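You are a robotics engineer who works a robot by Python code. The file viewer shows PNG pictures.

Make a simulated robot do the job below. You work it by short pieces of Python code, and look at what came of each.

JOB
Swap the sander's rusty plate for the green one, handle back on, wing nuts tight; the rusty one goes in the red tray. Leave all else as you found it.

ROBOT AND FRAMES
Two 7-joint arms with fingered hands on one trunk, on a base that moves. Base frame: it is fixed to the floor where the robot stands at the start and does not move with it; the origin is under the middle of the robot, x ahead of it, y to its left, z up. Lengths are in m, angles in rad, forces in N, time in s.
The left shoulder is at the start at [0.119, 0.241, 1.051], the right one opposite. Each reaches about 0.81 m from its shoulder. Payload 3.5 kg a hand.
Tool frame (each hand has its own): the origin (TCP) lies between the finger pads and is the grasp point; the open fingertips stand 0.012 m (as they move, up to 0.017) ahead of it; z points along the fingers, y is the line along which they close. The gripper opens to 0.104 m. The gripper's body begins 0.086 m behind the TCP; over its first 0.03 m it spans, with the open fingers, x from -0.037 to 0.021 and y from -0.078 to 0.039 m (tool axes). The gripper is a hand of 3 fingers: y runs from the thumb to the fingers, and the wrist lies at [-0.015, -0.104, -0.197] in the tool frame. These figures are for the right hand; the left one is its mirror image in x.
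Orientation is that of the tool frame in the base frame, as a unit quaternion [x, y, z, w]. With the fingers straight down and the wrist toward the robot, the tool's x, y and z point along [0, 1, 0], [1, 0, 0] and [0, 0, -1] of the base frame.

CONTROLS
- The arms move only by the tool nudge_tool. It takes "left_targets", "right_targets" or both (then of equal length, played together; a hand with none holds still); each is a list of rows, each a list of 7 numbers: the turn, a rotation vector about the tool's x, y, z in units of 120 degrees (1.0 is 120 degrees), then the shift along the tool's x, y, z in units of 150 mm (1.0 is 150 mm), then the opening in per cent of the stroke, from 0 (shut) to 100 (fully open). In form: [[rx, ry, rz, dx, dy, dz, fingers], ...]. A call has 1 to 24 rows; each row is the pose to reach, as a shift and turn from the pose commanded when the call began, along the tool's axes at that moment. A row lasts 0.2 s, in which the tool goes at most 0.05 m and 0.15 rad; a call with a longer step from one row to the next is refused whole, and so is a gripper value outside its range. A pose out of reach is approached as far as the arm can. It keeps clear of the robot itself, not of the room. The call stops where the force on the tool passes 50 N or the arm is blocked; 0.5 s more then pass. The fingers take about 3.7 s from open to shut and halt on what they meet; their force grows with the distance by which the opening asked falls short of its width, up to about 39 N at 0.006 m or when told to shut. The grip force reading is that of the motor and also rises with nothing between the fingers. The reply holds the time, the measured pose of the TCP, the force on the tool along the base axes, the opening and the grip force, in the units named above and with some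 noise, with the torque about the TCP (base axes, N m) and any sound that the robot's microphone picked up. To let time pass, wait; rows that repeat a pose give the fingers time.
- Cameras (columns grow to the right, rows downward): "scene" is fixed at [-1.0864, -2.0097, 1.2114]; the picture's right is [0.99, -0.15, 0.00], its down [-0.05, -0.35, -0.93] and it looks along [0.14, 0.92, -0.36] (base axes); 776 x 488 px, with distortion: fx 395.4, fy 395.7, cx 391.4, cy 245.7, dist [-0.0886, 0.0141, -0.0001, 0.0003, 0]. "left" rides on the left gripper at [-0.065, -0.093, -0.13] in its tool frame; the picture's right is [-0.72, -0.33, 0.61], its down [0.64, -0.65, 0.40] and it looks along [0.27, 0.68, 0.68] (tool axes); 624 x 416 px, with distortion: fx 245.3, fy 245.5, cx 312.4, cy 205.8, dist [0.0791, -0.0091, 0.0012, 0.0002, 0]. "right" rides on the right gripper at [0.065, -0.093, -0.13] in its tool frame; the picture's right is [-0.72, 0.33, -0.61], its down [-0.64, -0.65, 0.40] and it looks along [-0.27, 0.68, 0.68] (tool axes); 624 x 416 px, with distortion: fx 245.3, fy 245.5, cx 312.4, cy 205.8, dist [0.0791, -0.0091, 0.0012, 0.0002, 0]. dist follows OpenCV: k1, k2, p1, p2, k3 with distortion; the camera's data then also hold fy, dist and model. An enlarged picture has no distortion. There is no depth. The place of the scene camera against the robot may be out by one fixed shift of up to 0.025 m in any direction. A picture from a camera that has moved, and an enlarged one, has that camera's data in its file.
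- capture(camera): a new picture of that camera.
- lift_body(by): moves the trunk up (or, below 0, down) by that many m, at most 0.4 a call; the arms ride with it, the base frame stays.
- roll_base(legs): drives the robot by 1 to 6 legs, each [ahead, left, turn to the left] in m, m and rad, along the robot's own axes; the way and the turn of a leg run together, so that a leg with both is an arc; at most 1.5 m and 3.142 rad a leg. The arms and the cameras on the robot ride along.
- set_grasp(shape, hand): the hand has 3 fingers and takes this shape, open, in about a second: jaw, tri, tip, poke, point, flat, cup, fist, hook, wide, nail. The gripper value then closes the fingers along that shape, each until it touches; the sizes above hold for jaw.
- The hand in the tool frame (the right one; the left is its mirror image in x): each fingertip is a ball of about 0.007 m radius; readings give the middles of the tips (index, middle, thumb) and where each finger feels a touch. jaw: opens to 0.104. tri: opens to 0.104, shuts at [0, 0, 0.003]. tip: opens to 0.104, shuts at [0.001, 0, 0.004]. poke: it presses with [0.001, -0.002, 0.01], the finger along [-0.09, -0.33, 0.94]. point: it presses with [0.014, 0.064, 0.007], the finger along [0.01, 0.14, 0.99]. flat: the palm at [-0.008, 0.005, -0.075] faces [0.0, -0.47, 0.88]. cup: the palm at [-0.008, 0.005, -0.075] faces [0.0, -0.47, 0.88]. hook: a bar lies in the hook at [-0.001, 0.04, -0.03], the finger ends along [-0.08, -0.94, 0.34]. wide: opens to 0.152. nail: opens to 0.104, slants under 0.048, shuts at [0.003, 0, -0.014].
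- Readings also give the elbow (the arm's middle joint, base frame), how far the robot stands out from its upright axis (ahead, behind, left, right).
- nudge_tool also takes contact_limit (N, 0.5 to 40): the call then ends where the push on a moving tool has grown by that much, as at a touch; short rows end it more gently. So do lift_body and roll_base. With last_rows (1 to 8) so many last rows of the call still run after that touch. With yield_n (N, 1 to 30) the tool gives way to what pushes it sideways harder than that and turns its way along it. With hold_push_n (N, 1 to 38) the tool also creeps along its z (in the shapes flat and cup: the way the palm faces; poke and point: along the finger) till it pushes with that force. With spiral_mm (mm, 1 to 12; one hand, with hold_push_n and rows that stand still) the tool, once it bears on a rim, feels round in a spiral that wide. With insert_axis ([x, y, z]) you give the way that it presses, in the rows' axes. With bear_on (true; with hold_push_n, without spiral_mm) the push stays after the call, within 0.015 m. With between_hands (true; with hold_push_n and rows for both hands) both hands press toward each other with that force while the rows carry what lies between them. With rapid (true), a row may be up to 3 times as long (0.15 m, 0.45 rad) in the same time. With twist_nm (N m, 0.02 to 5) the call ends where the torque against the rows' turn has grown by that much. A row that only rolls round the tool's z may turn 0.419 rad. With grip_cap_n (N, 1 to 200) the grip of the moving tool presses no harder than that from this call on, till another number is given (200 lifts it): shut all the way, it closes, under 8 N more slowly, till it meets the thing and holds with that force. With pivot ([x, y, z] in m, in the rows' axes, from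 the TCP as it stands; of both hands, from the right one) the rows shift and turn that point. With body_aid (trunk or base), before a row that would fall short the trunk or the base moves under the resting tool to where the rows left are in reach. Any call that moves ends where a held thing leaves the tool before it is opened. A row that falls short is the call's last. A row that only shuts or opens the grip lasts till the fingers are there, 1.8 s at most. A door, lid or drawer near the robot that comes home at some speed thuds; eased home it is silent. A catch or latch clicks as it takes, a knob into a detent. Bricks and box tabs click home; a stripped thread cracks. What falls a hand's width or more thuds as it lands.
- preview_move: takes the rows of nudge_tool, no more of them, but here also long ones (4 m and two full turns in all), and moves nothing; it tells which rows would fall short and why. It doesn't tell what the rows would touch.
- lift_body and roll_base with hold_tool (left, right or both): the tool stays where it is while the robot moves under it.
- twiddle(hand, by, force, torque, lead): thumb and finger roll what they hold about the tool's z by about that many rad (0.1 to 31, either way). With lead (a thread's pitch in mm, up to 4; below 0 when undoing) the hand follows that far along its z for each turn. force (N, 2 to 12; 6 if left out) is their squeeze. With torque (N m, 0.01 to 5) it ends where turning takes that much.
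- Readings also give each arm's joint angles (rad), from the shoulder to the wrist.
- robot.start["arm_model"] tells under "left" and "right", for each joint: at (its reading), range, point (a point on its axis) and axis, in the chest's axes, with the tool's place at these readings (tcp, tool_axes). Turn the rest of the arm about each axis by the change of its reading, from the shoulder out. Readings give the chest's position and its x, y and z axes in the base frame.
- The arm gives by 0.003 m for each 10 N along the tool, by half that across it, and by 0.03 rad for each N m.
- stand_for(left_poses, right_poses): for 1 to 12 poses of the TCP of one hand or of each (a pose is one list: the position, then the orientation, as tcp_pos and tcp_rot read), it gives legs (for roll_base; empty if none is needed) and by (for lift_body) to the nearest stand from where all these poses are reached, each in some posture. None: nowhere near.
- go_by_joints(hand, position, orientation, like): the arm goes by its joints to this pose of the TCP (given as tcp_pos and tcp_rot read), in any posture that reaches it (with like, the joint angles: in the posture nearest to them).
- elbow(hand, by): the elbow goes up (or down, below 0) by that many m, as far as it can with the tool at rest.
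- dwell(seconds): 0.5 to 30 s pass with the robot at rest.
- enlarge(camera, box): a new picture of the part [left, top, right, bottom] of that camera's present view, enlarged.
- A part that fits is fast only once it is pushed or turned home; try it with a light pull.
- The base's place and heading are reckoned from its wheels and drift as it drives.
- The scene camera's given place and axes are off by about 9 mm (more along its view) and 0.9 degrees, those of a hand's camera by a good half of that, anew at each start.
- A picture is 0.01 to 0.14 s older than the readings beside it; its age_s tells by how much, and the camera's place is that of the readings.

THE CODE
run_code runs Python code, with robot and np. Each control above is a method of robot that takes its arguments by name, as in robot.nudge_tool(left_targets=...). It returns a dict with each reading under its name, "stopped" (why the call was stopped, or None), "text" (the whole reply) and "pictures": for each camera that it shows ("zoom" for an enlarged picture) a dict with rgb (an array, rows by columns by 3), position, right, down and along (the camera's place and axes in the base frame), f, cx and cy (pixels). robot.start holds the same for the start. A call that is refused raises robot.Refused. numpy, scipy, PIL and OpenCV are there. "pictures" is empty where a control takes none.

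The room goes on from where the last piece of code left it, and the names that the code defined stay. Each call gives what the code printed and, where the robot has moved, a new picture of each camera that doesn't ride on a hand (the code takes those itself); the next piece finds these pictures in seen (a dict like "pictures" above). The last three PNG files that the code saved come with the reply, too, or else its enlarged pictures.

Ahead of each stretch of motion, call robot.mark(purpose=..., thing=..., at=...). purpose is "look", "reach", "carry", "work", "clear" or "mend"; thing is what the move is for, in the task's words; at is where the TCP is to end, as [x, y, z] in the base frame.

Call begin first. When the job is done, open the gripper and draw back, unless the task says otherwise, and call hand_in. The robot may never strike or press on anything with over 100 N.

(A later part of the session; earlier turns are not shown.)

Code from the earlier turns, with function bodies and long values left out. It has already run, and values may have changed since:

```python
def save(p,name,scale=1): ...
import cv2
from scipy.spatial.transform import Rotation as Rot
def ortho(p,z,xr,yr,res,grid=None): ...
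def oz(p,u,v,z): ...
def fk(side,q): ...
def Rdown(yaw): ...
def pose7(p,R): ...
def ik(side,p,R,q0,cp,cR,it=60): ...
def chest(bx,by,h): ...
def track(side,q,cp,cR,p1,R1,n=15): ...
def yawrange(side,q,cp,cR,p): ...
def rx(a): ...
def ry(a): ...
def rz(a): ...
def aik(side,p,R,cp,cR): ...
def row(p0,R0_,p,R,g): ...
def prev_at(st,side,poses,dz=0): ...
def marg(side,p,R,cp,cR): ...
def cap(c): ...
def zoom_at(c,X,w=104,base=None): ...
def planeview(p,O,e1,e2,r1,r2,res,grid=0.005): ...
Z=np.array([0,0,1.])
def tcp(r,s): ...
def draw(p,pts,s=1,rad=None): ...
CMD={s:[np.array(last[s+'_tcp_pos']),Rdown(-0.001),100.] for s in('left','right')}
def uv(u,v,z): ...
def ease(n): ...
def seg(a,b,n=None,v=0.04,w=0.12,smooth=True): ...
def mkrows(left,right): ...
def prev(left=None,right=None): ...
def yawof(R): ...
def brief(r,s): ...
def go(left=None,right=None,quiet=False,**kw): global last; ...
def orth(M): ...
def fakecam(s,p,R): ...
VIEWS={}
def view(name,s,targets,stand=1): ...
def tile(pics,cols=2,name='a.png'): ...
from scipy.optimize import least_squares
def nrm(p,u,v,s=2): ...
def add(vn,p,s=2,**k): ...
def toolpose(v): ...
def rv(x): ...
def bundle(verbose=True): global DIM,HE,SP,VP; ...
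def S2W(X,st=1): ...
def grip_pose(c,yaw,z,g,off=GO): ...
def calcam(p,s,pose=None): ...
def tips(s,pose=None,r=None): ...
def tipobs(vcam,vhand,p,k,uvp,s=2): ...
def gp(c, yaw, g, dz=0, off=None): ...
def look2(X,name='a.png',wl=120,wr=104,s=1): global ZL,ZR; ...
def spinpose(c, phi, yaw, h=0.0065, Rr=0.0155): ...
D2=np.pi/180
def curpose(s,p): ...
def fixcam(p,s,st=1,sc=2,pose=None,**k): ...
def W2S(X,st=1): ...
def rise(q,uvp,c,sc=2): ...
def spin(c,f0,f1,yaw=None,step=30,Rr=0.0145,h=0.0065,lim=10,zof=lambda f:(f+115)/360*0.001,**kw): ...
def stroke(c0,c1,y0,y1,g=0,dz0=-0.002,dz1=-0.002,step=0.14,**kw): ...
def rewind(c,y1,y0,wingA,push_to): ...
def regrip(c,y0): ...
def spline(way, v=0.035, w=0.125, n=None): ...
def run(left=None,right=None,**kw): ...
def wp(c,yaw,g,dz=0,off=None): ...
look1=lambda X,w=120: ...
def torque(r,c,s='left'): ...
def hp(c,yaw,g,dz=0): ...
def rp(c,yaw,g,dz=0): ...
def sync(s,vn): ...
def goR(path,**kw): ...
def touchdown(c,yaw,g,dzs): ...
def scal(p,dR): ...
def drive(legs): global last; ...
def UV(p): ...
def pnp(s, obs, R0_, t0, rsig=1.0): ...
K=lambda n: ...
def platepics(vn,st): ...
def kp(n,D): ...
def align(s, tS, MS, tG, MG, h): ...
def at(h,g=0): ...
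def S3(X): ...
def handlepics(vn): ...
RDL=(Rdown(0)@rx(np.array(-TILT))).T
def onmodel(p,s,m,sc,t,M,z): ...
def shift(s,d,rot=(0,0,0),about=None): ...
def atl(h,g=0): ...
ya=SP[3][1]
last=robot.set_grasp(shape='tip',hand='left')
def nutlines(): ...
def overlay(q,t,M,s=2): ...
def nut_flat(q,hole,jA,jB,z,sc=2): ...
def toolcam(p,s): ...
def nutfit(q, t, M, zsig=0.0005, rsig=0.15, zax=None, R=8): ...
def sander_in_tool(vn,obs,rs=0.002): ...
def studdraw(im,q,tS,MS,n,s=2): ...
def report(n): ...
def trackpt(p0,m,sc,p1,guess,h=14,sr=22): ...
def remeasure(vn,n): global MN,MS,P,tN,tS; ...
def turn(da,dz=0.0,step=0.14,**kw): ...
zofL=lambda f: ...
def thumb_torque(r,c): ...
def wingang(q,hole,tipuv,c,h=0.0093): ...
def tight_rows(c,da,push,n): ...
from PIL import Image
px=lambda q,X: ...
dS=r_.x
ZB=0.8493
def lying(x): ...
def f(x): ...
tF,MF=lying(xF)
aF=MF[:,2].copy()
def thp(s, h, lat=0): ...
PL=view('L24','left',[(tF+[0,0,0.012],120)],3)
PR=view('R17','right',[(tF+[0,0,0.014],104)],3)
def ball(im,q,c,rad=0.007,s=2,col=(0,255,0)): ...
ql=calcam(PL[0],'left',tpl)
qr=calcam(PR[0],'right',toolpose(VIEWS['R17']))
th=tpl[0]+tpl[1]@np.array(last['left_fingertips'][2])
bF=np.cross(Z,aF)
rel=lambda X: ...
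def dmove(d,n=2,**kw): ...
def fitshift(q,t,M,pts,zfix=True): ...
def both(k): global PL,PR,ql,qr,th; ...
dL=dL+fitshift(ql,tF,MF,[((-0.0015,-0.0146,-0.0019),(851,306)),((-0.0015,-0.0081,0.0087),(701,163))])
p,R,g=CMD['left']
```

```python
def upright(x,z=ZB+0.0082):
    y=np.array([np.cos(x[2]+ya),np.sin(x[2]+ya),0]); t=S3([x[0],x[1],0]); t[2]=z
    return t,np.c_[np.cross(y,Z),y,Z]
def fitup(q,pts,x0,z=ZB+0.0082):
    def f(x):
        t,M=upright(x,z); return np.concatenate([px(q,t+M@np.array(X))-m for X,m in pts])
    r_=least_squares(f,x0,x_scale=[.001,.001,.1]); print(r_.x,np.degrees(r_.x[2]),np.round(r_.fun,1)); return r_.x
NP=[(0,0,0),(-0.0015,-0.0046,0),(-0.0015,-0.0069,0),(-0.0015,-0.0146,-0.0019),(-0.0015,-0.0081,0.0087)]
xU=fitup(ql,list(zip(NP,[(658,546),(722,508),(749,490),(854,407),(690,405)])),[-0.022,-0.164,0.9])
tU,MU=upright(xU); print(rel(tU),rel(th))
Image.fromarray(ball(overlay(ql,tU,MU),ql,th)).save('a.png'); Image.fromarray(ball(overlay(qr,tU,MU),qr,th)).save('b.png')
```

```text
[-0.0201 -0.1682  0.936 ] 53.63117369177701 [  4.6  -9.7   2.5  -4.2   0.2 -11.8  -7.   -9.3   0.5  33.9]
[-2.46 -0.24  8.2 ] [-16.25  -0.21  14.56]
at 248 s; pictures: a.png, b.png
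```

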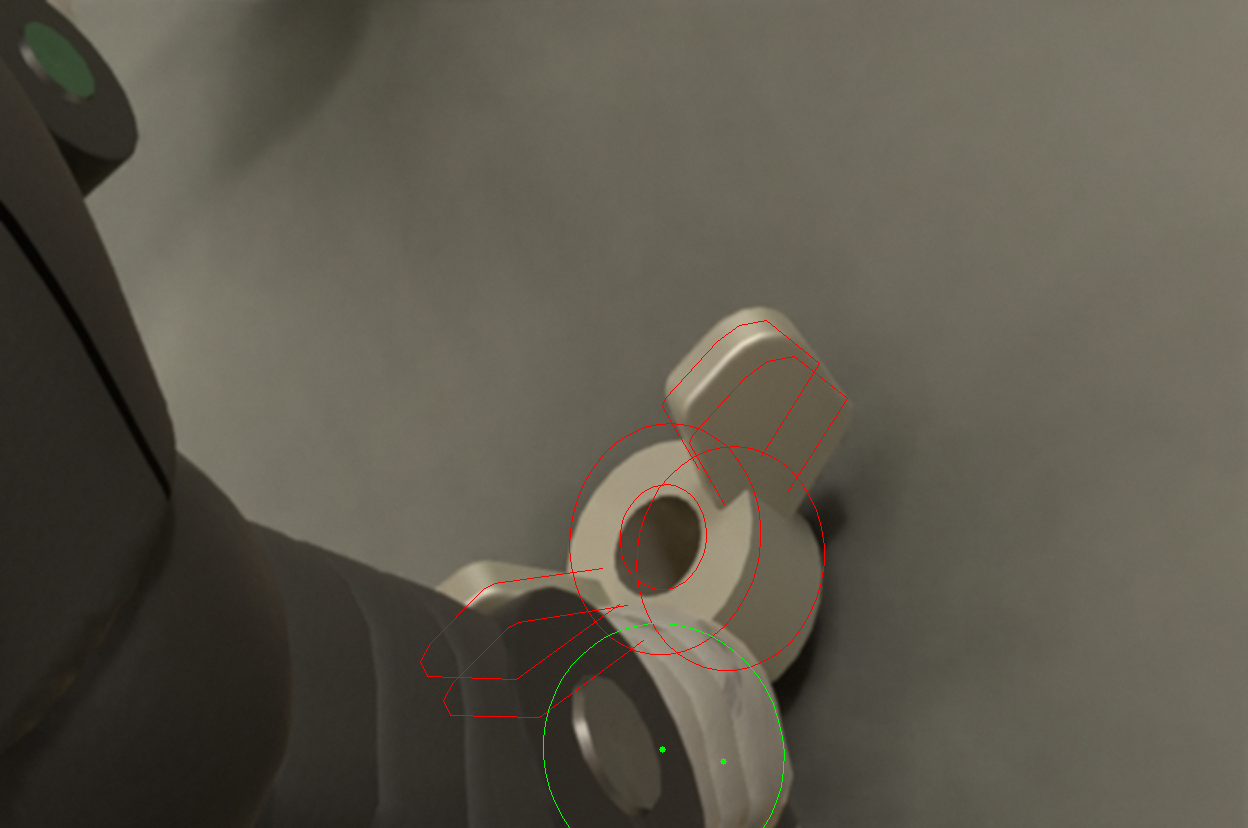

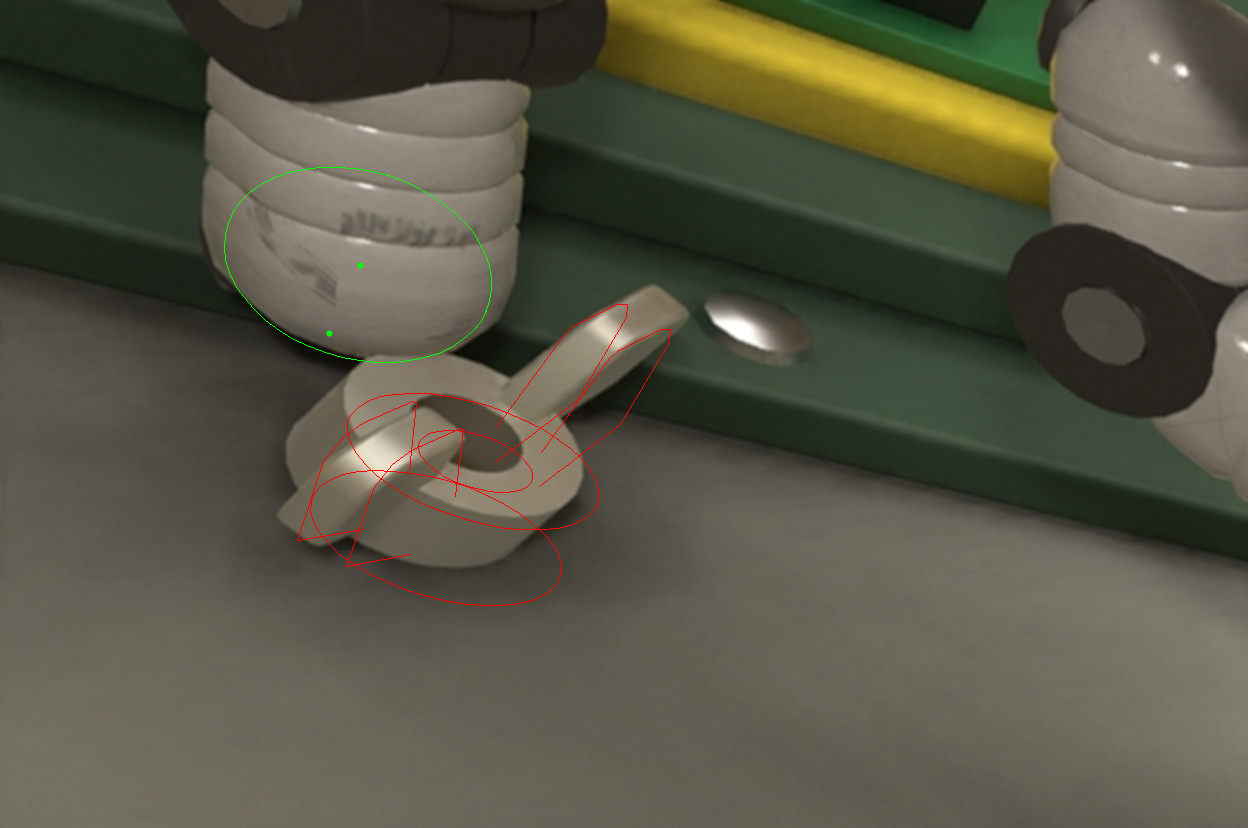

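```python
oL=list(zip(NP,[(658,546),(722,508),(749,490),(854,407),(690,405)]))
oR=[((0,0,0),(466,433)),((0,0.0046,0),(514,410)),((0,-0.0146,-0.0019),(298,531)),((0,-0.0078,0.0085),(424,429))]
def f(x):
    t=tU+x[:3]; M=rv(x[3:])@MU
    return np.concatenate([px(ql,t+M@np.array(X))-m for X,m in oL]+[px(qr,t+M@np.array(X))-m for X,m in oR[:3]])
r_=least_squares(f,np.zeros(6),x_scale=[.001]*3+[.1]*3); print(np.round(r_.fun,1)); t=tU+r_.x[:3]; M=rv(r_.x[3:])@MU
print(rel(t),'axis',M[:,2]@aF,M[:,2]@bF,M[2,2],'base',rel(t-0.0082*M[:,2]), W2S(th,3))
Image.fromarray(ball(overlay(qr,t,M),qr,th)).save('b.png')
```

```text
[-0.1 -4.4 -0.1  0.6 -0.1 -6.4  1.6  6.1 -4.5  3.7 -0.2  0.2 -2.7 -2.8 -0.1  3.7]
[-3.38 -0.93 10.28] axis 0.2598066959475516 -0.014566266871790237 0.9655507778518105 base [-5.51 -0.81  2.36] [-0.0272 -0.1564 -0.0082]
at 248 s; pictures: b.png
```

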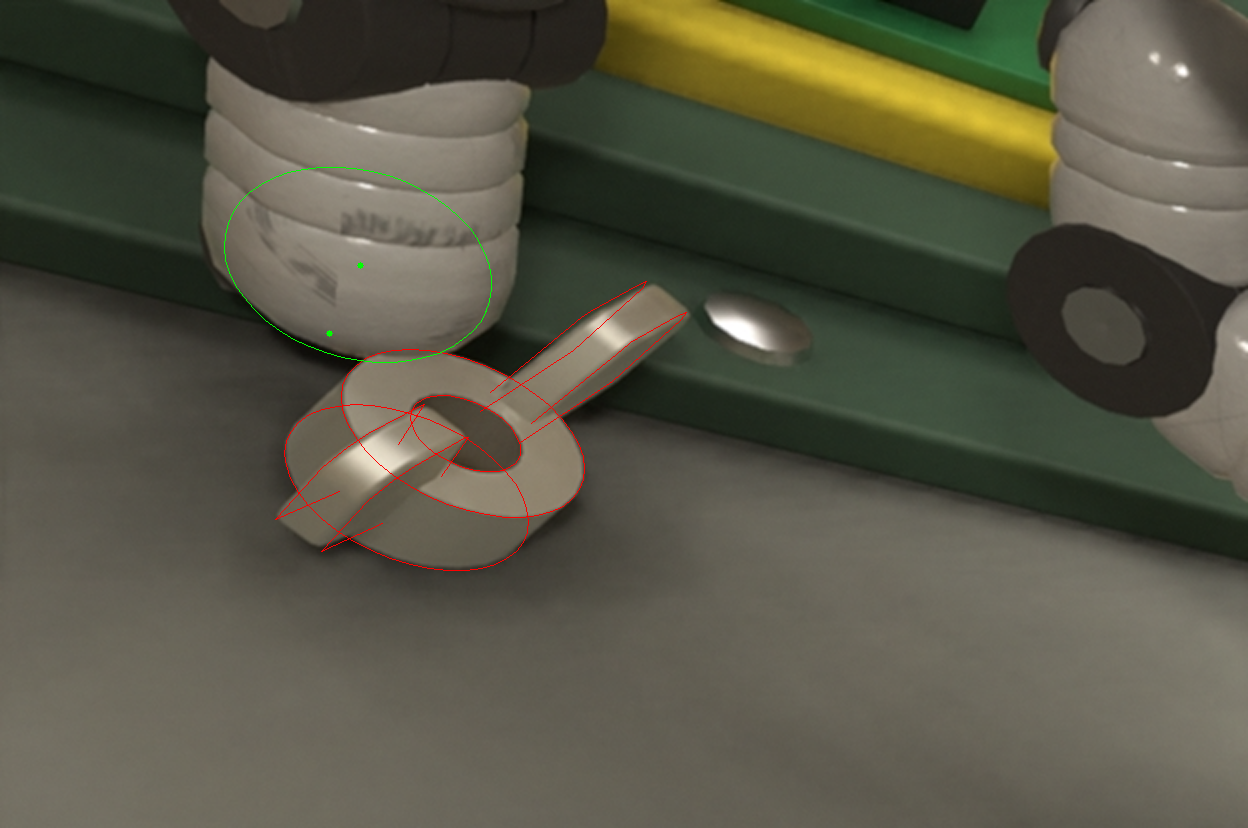

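```python
r=dmove([-0.002,0,-0.0026],n=2,contact_limit=3)
both(29); save(PL[0],'a.png',2); save(PR[0],'b.png',2)
```

```text
left t 249.0 p [0.6971 0.1538 0.8648] err mm [ 3.3 -0.5 -0.8] rot [ 0.001  0.001 -0.002] F [-0.6, 0.6, 0.9] M [0.0, 0.0, 0.03] w 0.0589 g 0.0
   tips [[0.0002, 0.0366, 0.0047], [0.0091, -0.0045, -0.047], [0.0007, -0.0366, 0.003]] q [2.061, 0.12, -1.768, 1.623, -1.676, 0.84, -2.595] el [0.608, 0.5206, 1.1089]
    None {"left joints allow a turn about the tool's z of": [0.175, -1.745]}
thumb [-17.37   0.39  13.25] None
at 249 s; pictures: scene, a.png, b.png
```

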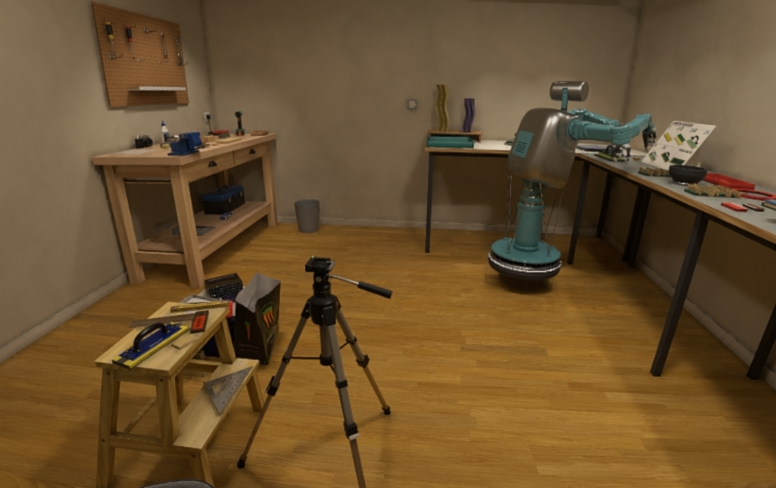

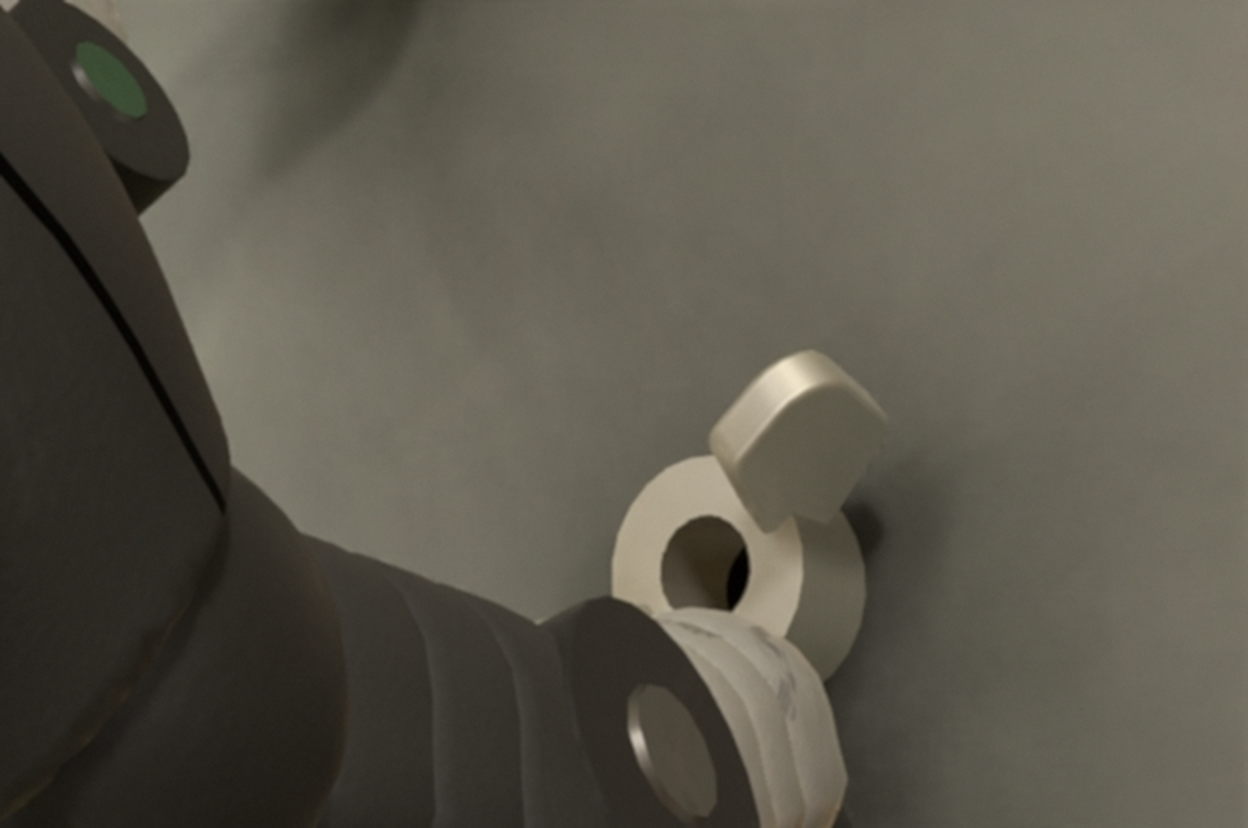

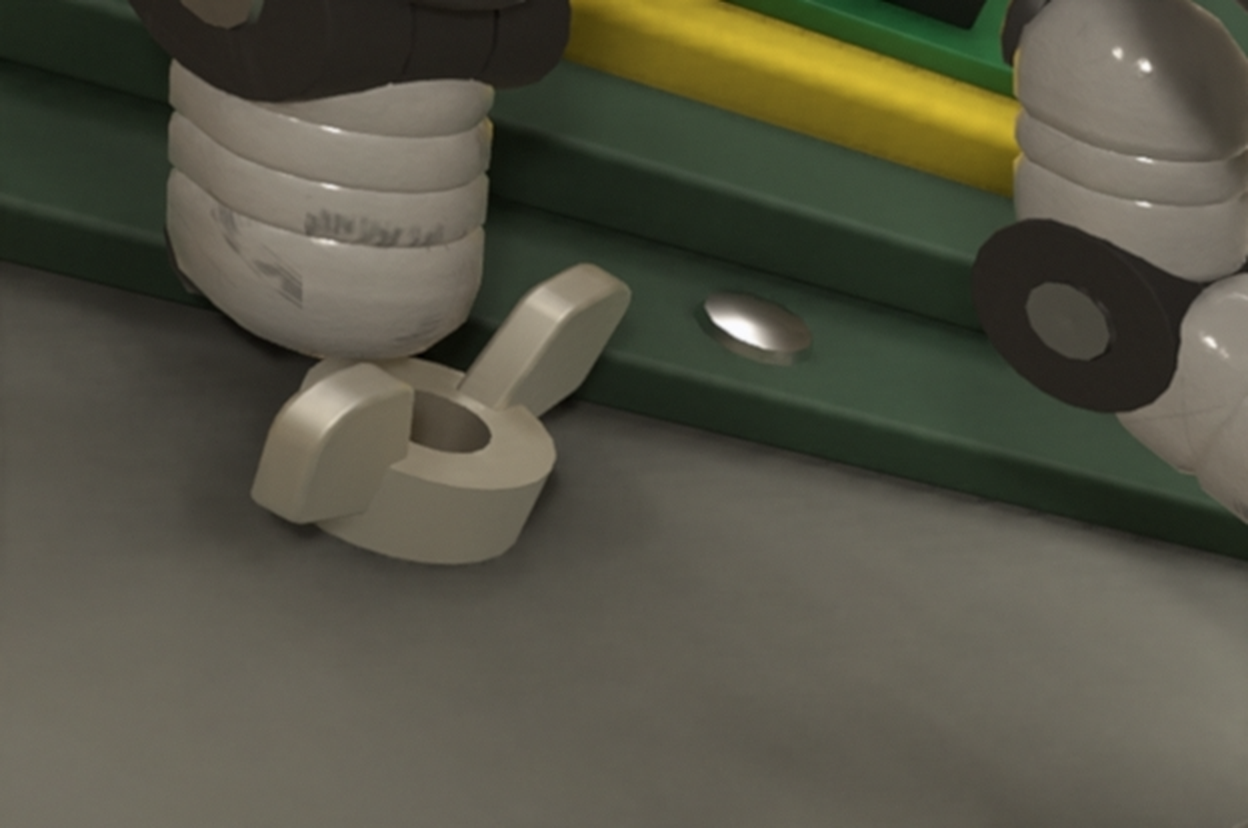

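```python
xU=fitup(ql,list(zip(NP,[(705,568),(768,533),(794,515),(889,420),(740,471)])),[-0.022,-0.164,0.9])
tU,MU=upright(xU); print(rel(tU),rel(th))
robot.mark(purpose="mend",thing="right wing nut (slide it clear of the jig)",at=[float(x) for x in shift('left',[-0.004,-0.0045,0])[0]])
rows=[]
for i in range(1,8):
    p,R,g=shift('left',np.array([-0.004,-0.0045,0])*i/7); rows.append([p,R,58-30*i/7])
r=go(rows+[rows[-1]],contact_limit=5)
both(30); save(look1(tU+0.016*aF),'a.png',2); save(PR[0],'b.png',2)
```

```text
[-0.0227 -0.166   0.9653] 55.30875853179275 [ 2.9  2.   1.7  2.1 -0.  -6.5  1.6  4.6 -5.9 -2.1]
[-5.74 -1.32  8.2 ] [-17.37   0.39  13.25]
left t 251.5 p [0.6914 0.1507 0.8656] err mm [ 2.6 -0.3 -0. ] rot [ 0.001  0.001 -0.002] F [-0.4, 0.0, -0.1] M [0.02, 0.0, -0.01] w 0.0312 g 0.1
   tips [[0.0004, 0.0209, 0.0042], [0.0091, -0.0045, -0.047], [0.0004, -0.0224, 0.003]] q [2.065, 0.112, -1.768, 1.632, -1.688, 0.841, -2.573] el [0.6064, 0.5152, 1.1099]
    None {"left joints allow a turn about the tool's z of": [0.175, -1.745]}
thumb [-2.18 -2.11 13.82] None
at 251 s; pictures: scene, a.png, b.png
```

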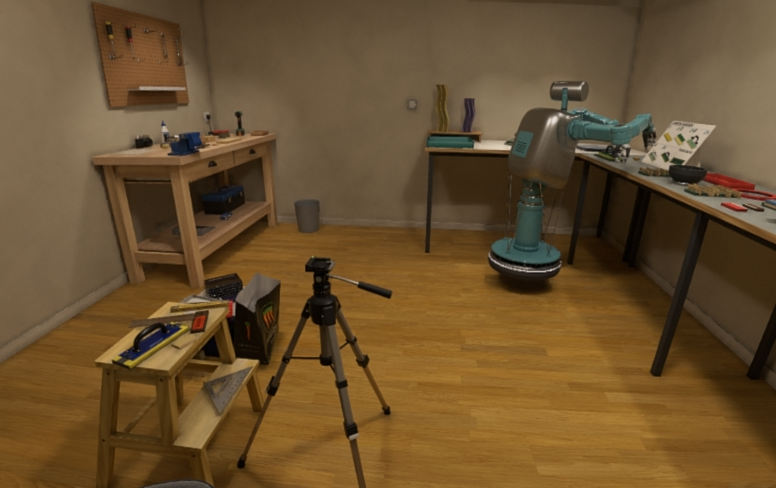

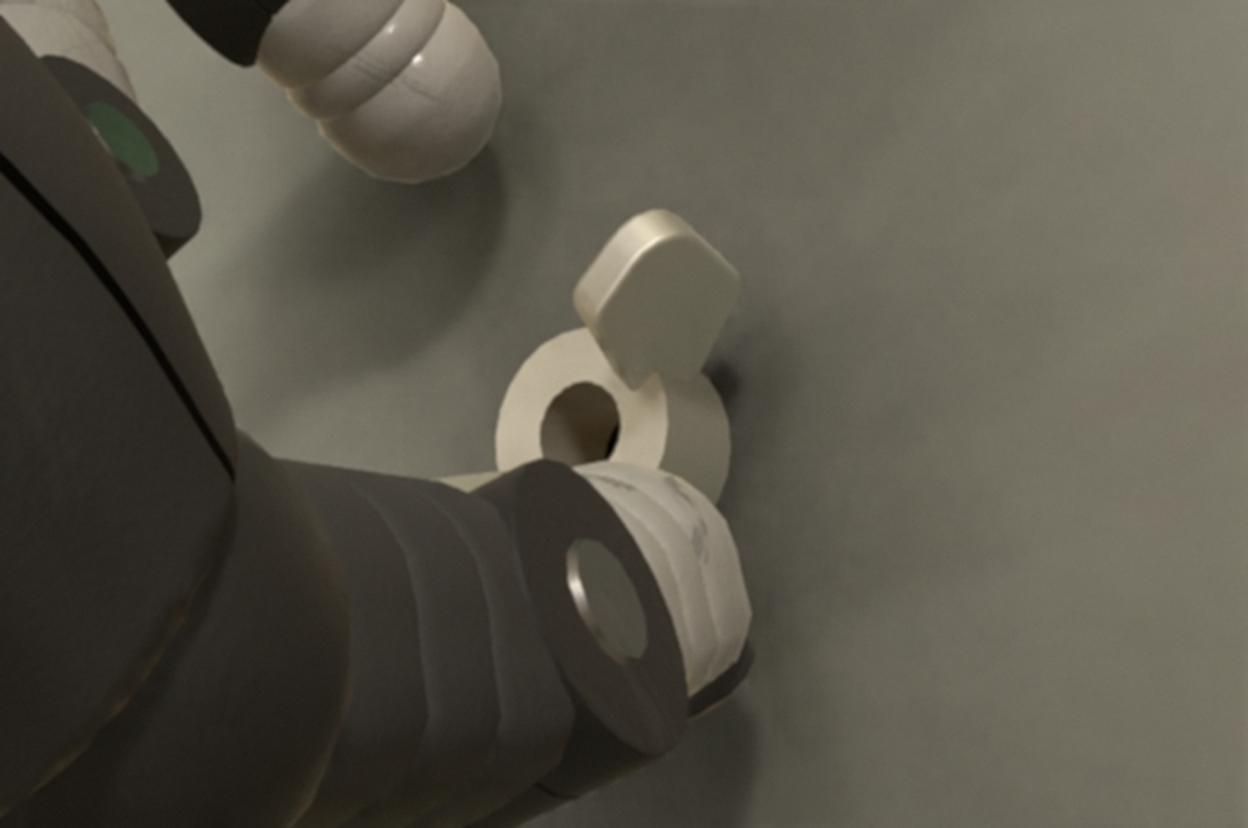

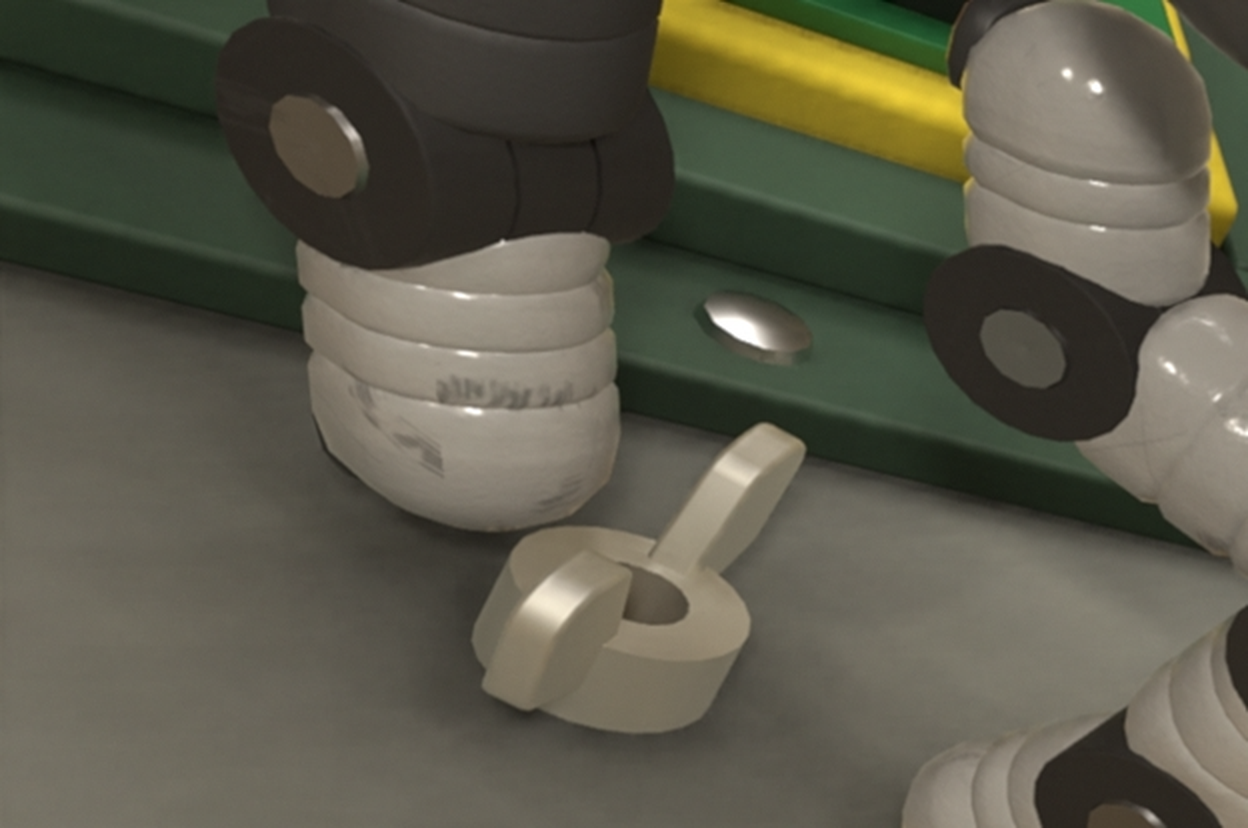

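```python
qq=look1(tU+0.016*aF); tpl=toolpose(VIEWS['L30']); q=calcam(qq,'left',tpl); q['position']=q['position']-dL
# refine by edges from a first guess out of the right view
xU=fitup(qr,[((0,0,0),(630,592)),((0,-0.0146,-0.0019),(507,700)),((0,0.0046,0),(673,566))],[-0.014,-0.18,1.0]); tU,MU=upright(xU)
tU2,MU2=nutfit(q,tU.copy(),MU.copy(),rsig=0.05); print(W2S(tU2,3),np.degrees(np.arctan2(MU2[1,1],MU2[0,1])-ya),MU2[:,2])
Image.fromarray(overlay(q,tU2,MU2)).save('a.png'); Image.fromarray(overlay(qr,tU,MU)).save('b.png')
```

```text
[-0.0123 -0.1796  1.009 ] 57.81383819775849 [ 4.3  0.5 -0.6 -0.9 -3.7  0.4]
  nutfit median px 0.32
[-0.0118 -0.1805 -0.0146] 57.922629951443824 [-0.0161 -0.0093  0.9998]
at 251 s; pictures: a.png, b.png
```

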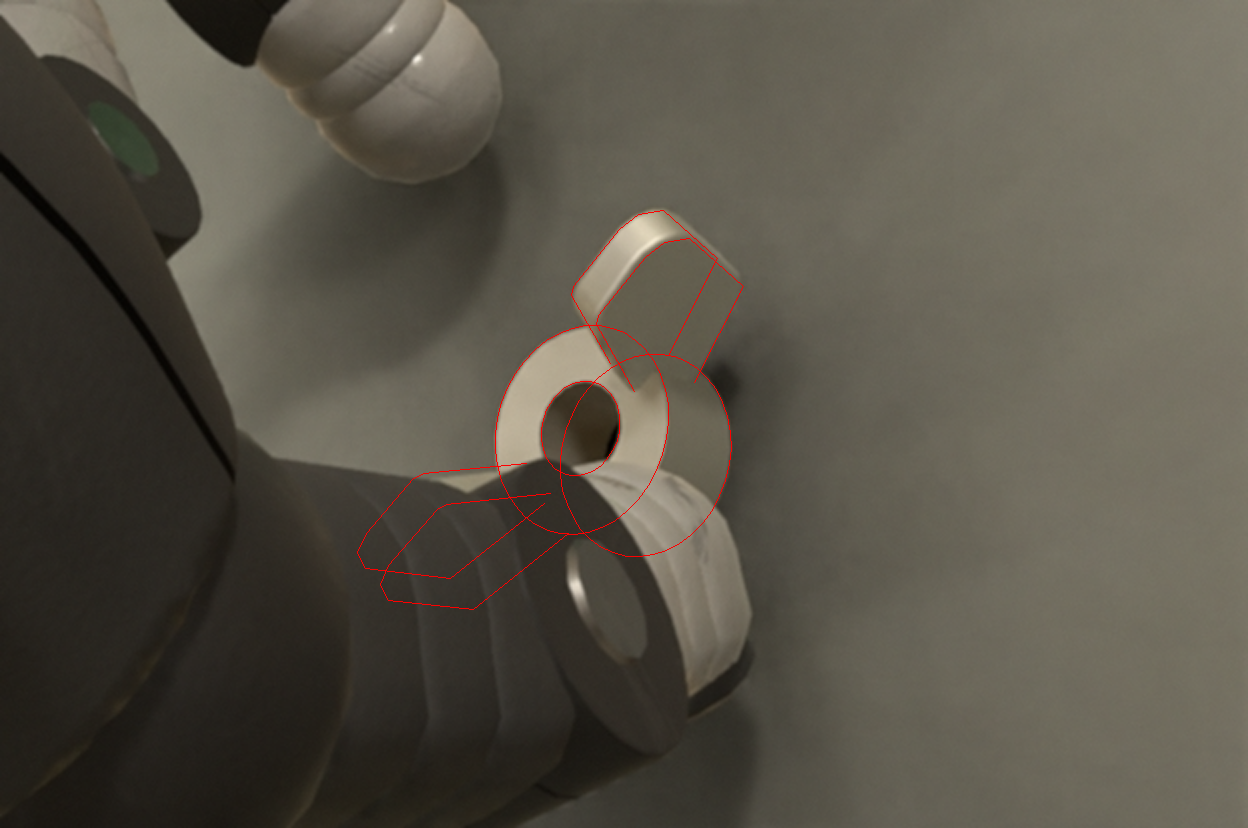

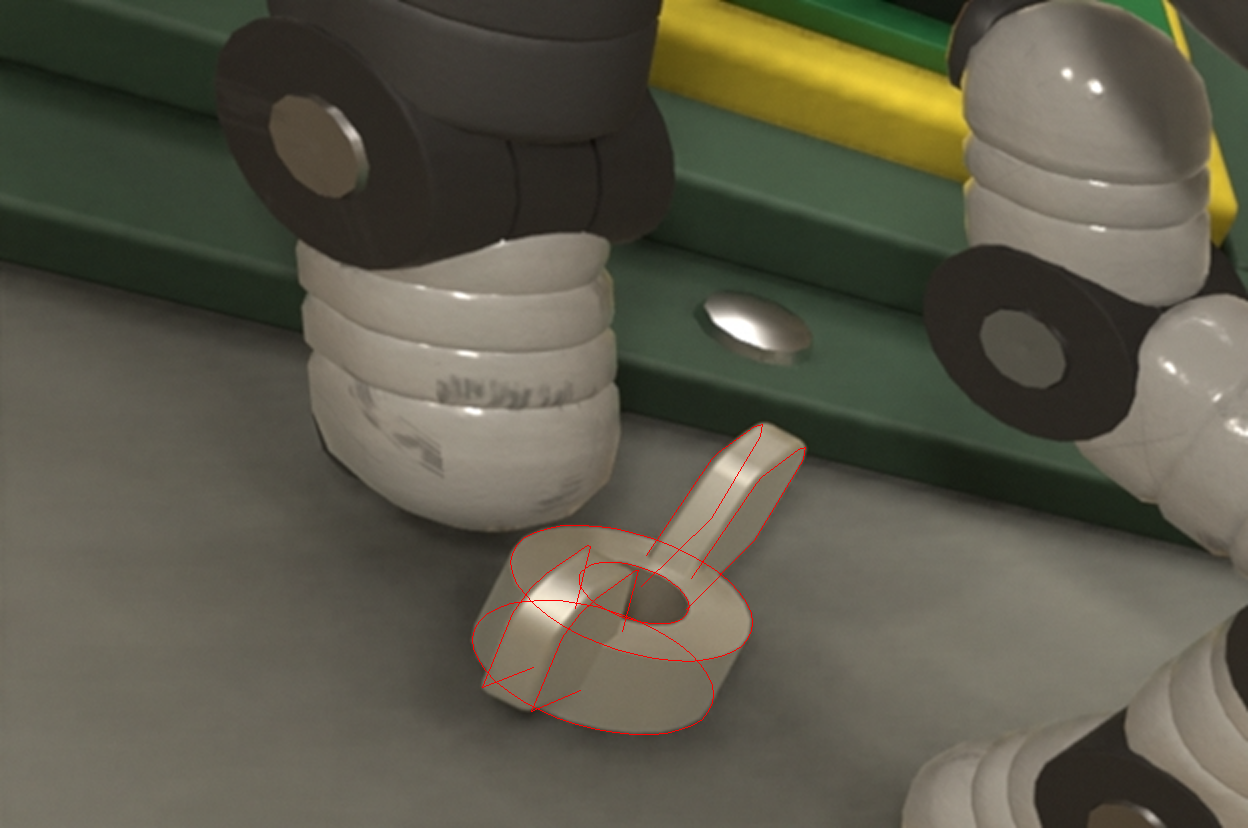

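```python
cU=(tU+tU2)/2; yU=ya+(57.9-90)*D2
tg=wp(cU-[0.0012,-0.0004,0],yU,14,dz=0.0003)
robot.mark(purpose="reach",thing="right wing nut",at=[float(x) for x in tg[0]])
rows=seg(CMD['left'],tg,n=5)
r=go(rows,contact_limit=4)
PL=view('L31','left',[(cU,120)],3); tpl=toolpose(VIEWS['L31']); q=toolcam(PL[0],'left')
tN=tpl[1].T@(cU+dL-tpl[0]); MN=tpl[1].T@MU
tN,MN=nutfit(q,tN,MN,rsig=0.05,R=10); print(tN,Rot.from_matrix(MN@RDL.T).as_rotvec())
Image.fromarray(overlay(q,tN,MN)).save('a.png'); save(zoom_at('right',cU+[0,0,0.004]),'b.png',2)
```

```text
left t 253.0 p [0.699  0.1669 0.8635] err mm [ 2.9  0.6 -1.4] rot [ 0.002  0.005 -0.004] F [-0.1, -0.4, 0.0] M [0.01, 0.01, 0.0] w 0.019 g 5.1
   tips [[-0.0007, 0.0129, 0.0032], [0.0093, -0.0041, -0.0474], [-0.0002, -0.0142, 0.002]] q [2.101, 0.168, -1.826, 1.787, -1.979, 0.857, -2.101] el [0.604, 0.534, 1.1212]
    None {"left joints allow a turn about the tool's z of": [0.349, -1.92]}
  nutfit median px 0.3
[-0.0147 -0.0015  0.0065] [-0.0195  0.0086 -0.0046]
at 253 s; pictures: scene, a.png, b.png
```

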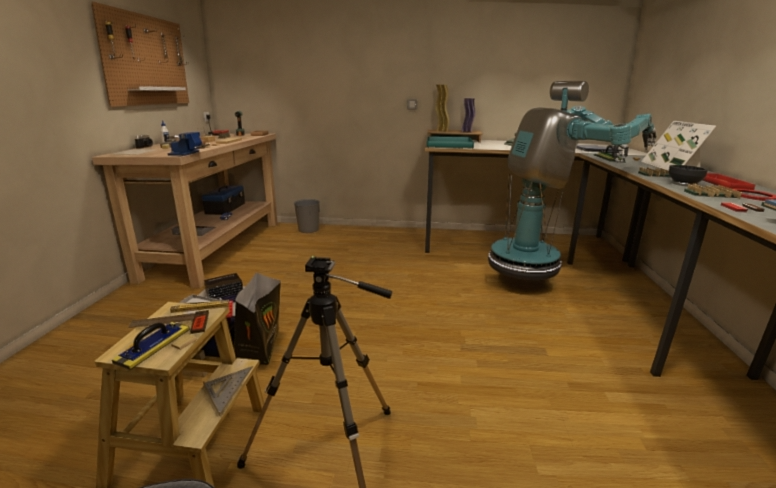

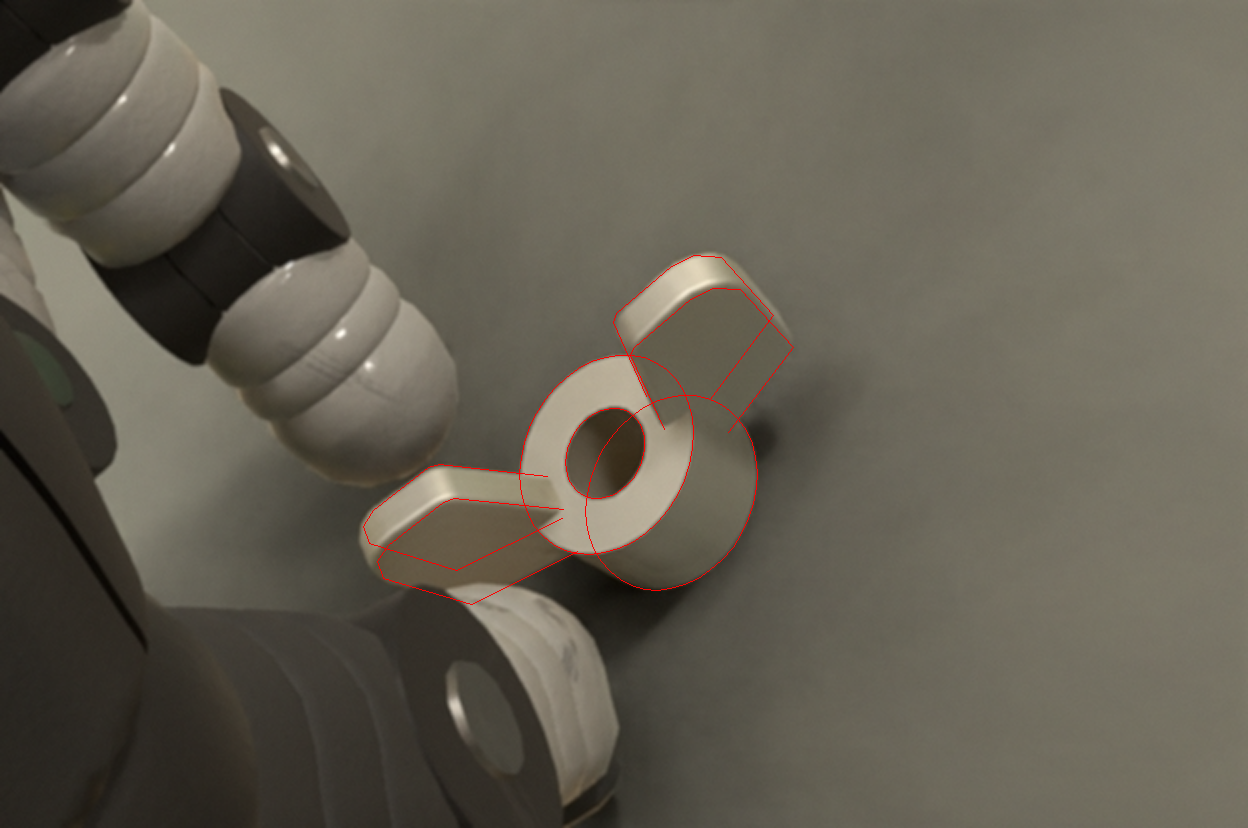

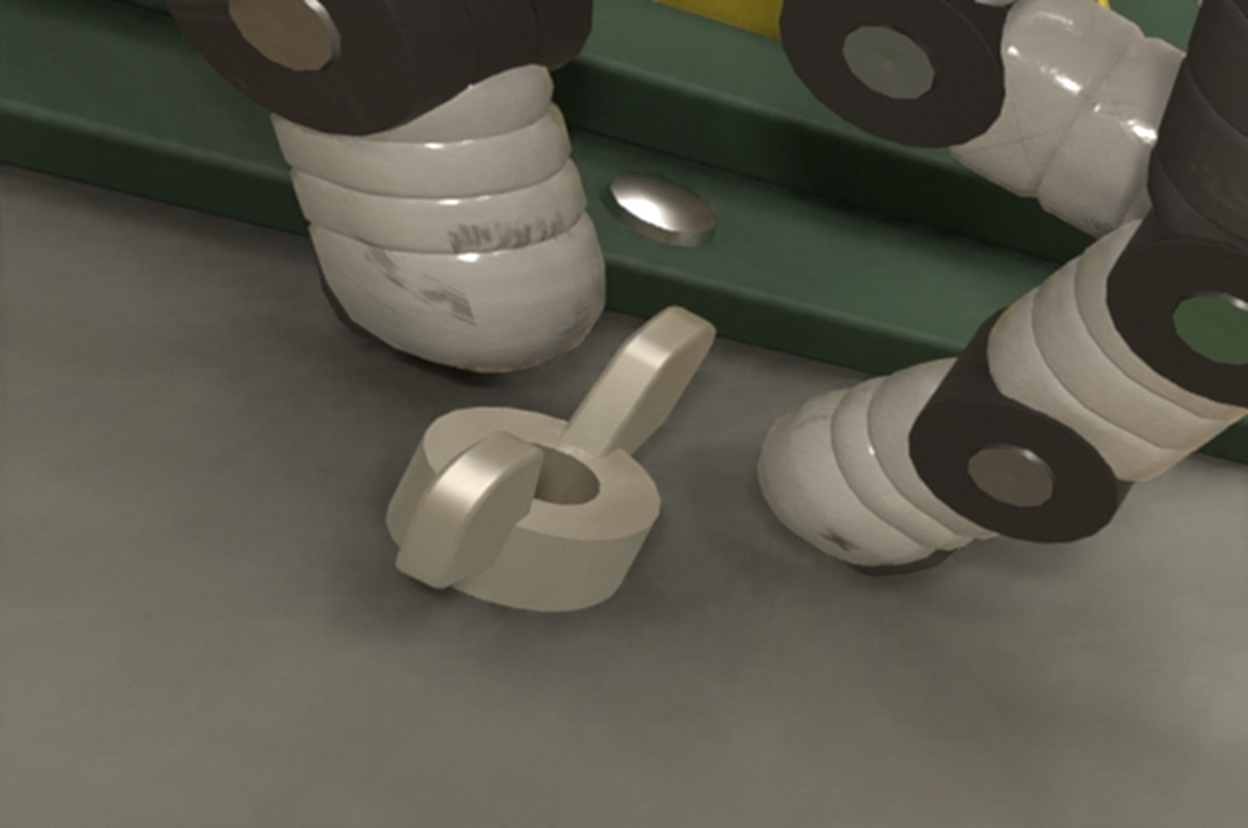

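```python
p,R,g=CMD['left']; d=R@np.array([-0.0033,-0.0013,-0.0011])
r=go([[p+d/2,R,14],[p+d,R,14]])
def inhand(k,guess=None):
    global tN,MN,PL
    PL=view('L%d'%k,'left',[(CMD['left'][0]+CMD['left'][1]@tN,120)],3); q=toolcam(PL[0],'left')
    tN,MN=nutfit(q,tN if guess is None else np.array(guess),MN,R=10); print(tN,Rot.from_matrix(MN@RDL.T).as_rotvec())
    Image.fromarray(overlay(q,tN,MN)).save('a.png'); save(zoom_at('right',CMD['left'][0]+CMD['left'][1]@tN),'b.png',2)
inhand(32,[-0.0119,-0.0003,0.0072])
if abs(tN[0]+0.0119)<0.0009 and abs(tN[1])<0.002:
    p,R,g=CMD['left']; r=go([[p,R,0],[p,R,0]],grip_cap_n=7); inhand(33,[tN[0],0.0003,0.0072])
```

```text
left t 253.7 p [0.6978 0.1657 0.8656] err mm [ 5.1  0.7 -0.4] rot [ 0.002  0.005 -0.004] F [-0.2, 0.2, -1.1] M [0.0, 0.0, -0.01] w 0.0156 g 0.0
   tips [[-0.0007, 0.0134, 0.0038], [0.0092, -0.0039, -0.0472], [0.0006, -0.0155, 0.003]] q [2.103, 0.164, -1.822, 1.796, -1.983, 0.864, -2.093] el [0.6058, 0.5279, 1.1206]
    None {"left joints allow a turn about the tool's z of": [0.349, -1.745]}
  nutfit median px 0.34
[-0.0118 -0.0005  0.0074] [-0.0188  0.0076 -0.0017]
left t 255.4 p [0.6976 0.1655 0.8654] err mm [ 4.9  0.5 -0.6] rot [ 0.     0.004 -0.004] F [-0.8, -0.7, 1.1] M [-0.02, 0.02, 0.0] w 0.0002 g 3.2
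   tips [[-0.0014, 0.0062, 0.0038], [0.0092, -0.0032, -0.0539], [0.0, -0.0065, 0.0028]] q [2.103, 0.164, -1.822, 1.796, -1.983, 0.864, -2.093] el [0.6058, 0.5279, 1.1206]
    None {'left_mean force': [0.19, -0.08, 0.2], 'left_touch': [[-0.0002, 0.0023, 0.0048], None, [-0.0013, -0.0006, 0.0036]], "left joints allow a turn about the tool's z of": [0.349, -1.745]}
  nutfit median px 0.33
[-0.0117 -0.0002  0.0073] [-0.0151 -0.0211  0.085 ]
at 255 s; pictures: scene, a.png, b.png
```

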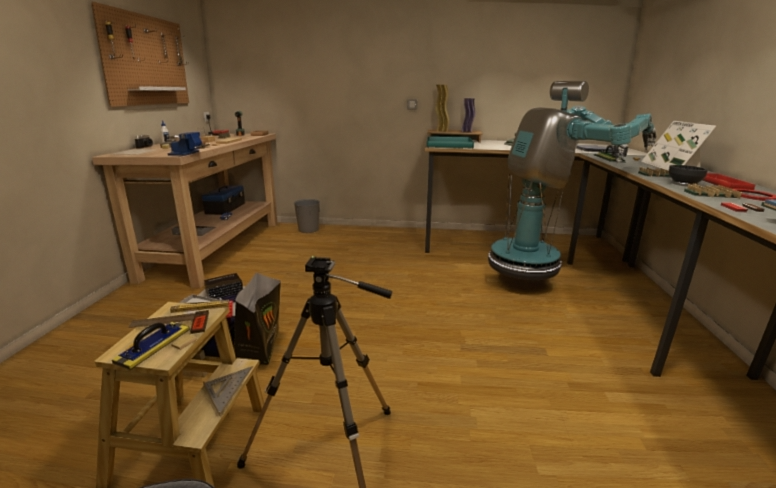

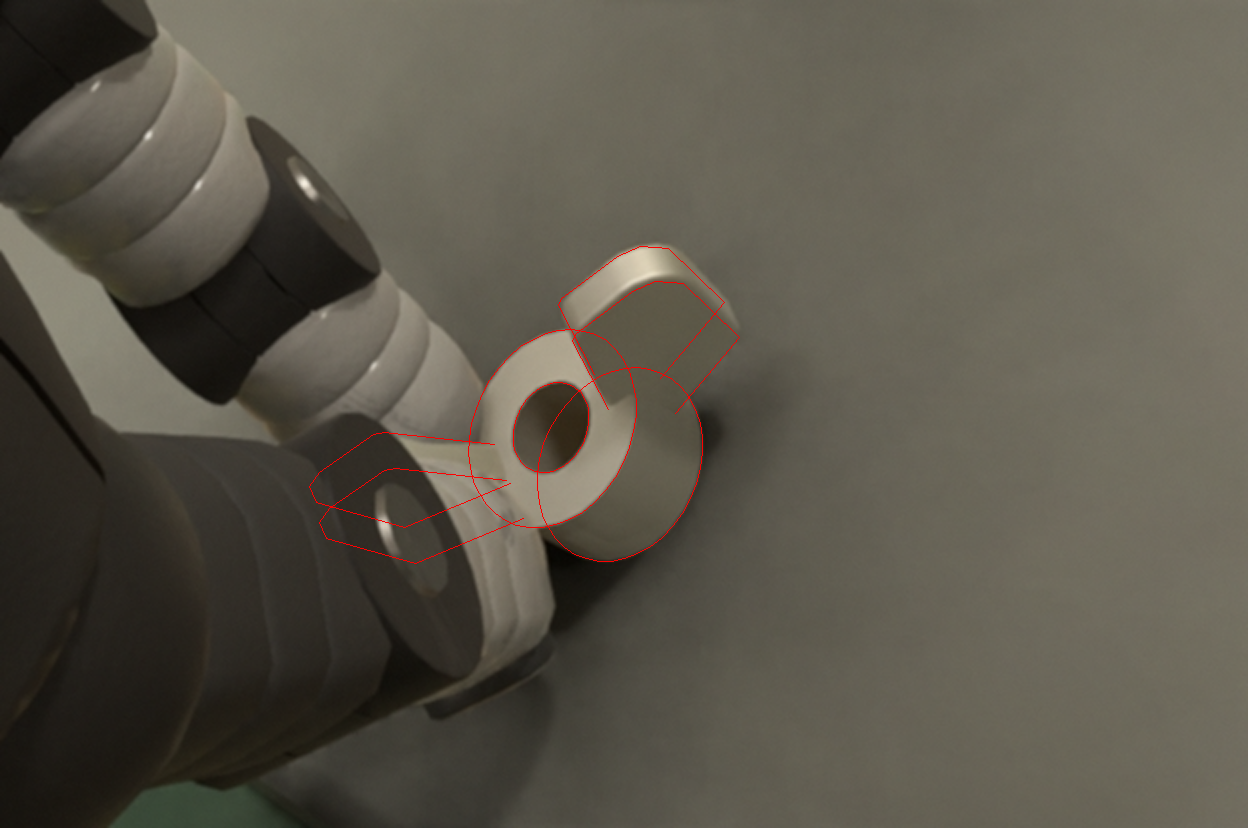

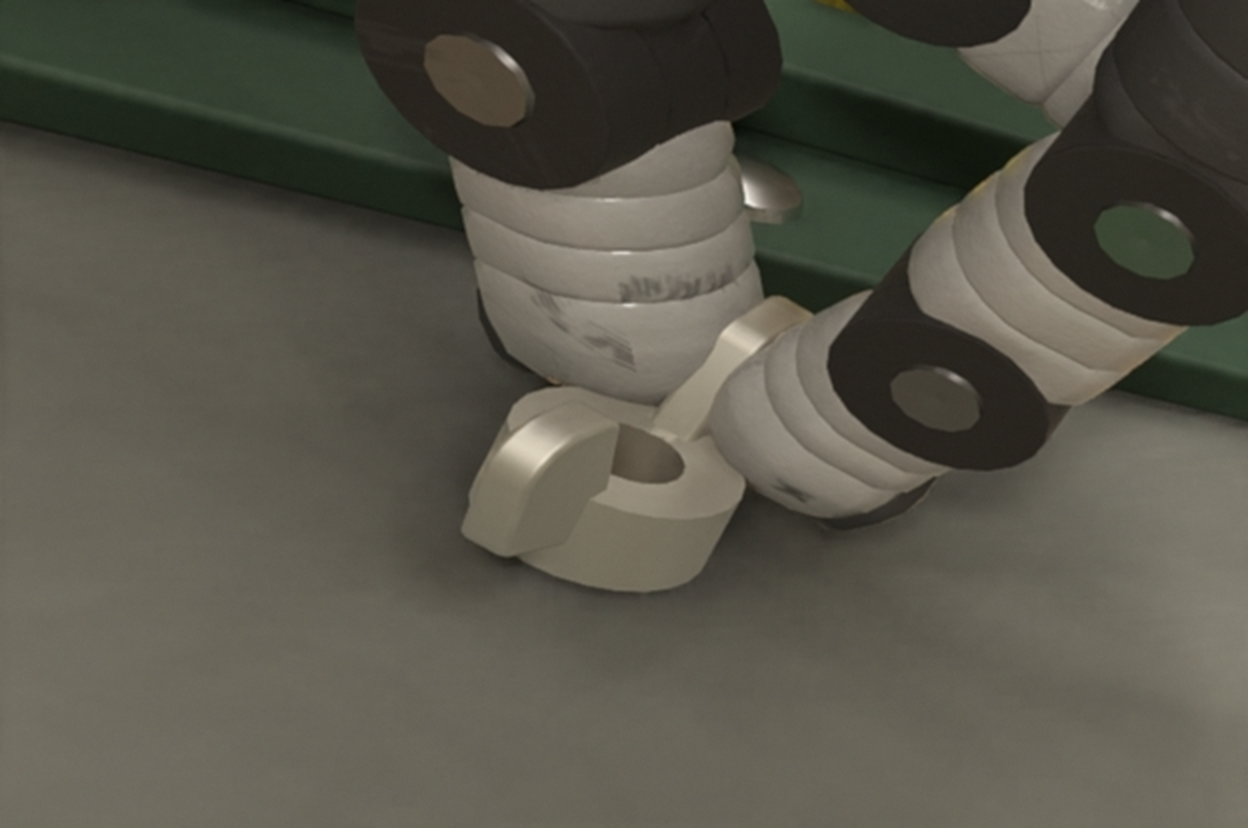

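```python
p,R=tcp(last,'left')
z=zoom_at('right',p+R@np.array([0,0,-0.035]),260); q=calcam(z,'right'); q['position']=q['position']-dS
im=cv2.resize(np.asarray(q['rgb']).astype(np.uint8),None,fx=2,fy=2,interpolation=cv2.INTER_CUBIC)
for y in np.arange(-0.08,0.081,0.01):
    for zz in np.arange(-0.08,0.011,0.01):
        uv=px(q,p-dL+R@np.array([0,y,zz])); big=abs(round(y*100))%4==0 and abs(round(zz*100))%4==0
        cv2.circle(im,(int(uv[0]),int(uv[1])),5 if big else 2,(255,0,0) if big else (0,255,255),-1)
Image.fromarray(im).save('a.png')
# handle outline from the left camera's earlier picture
print(VIEWS['L23']['full']['position'])
b=VIEWS['L23']['full']; q=calcam(b,'left'); im=cv2.resize(np.asarray(q['rgb']).astype(np.uint8),None,fx=2,fy=2,interpolation=cv2.INTER_CUBIC)
for v in np.arange(-0.08,0.081,0.01):
    for zz in np.arange(0,0.081,0.01):
        uv=px(q,S3([0,v,zz])); big=abs(round(v*100))%4==0 and abs(round(zz*100))%4==0
        cv2.circle(im,(int(uv[0]),int(uv[1])),5 if big else 2,(255,0,0) if big else (0,255,255),-1)
Image.fromarray(im).save('b.png')
```

```text
[0.744  0.3112 1.0235]
at 255 s; pictures: a.png, b.png
```

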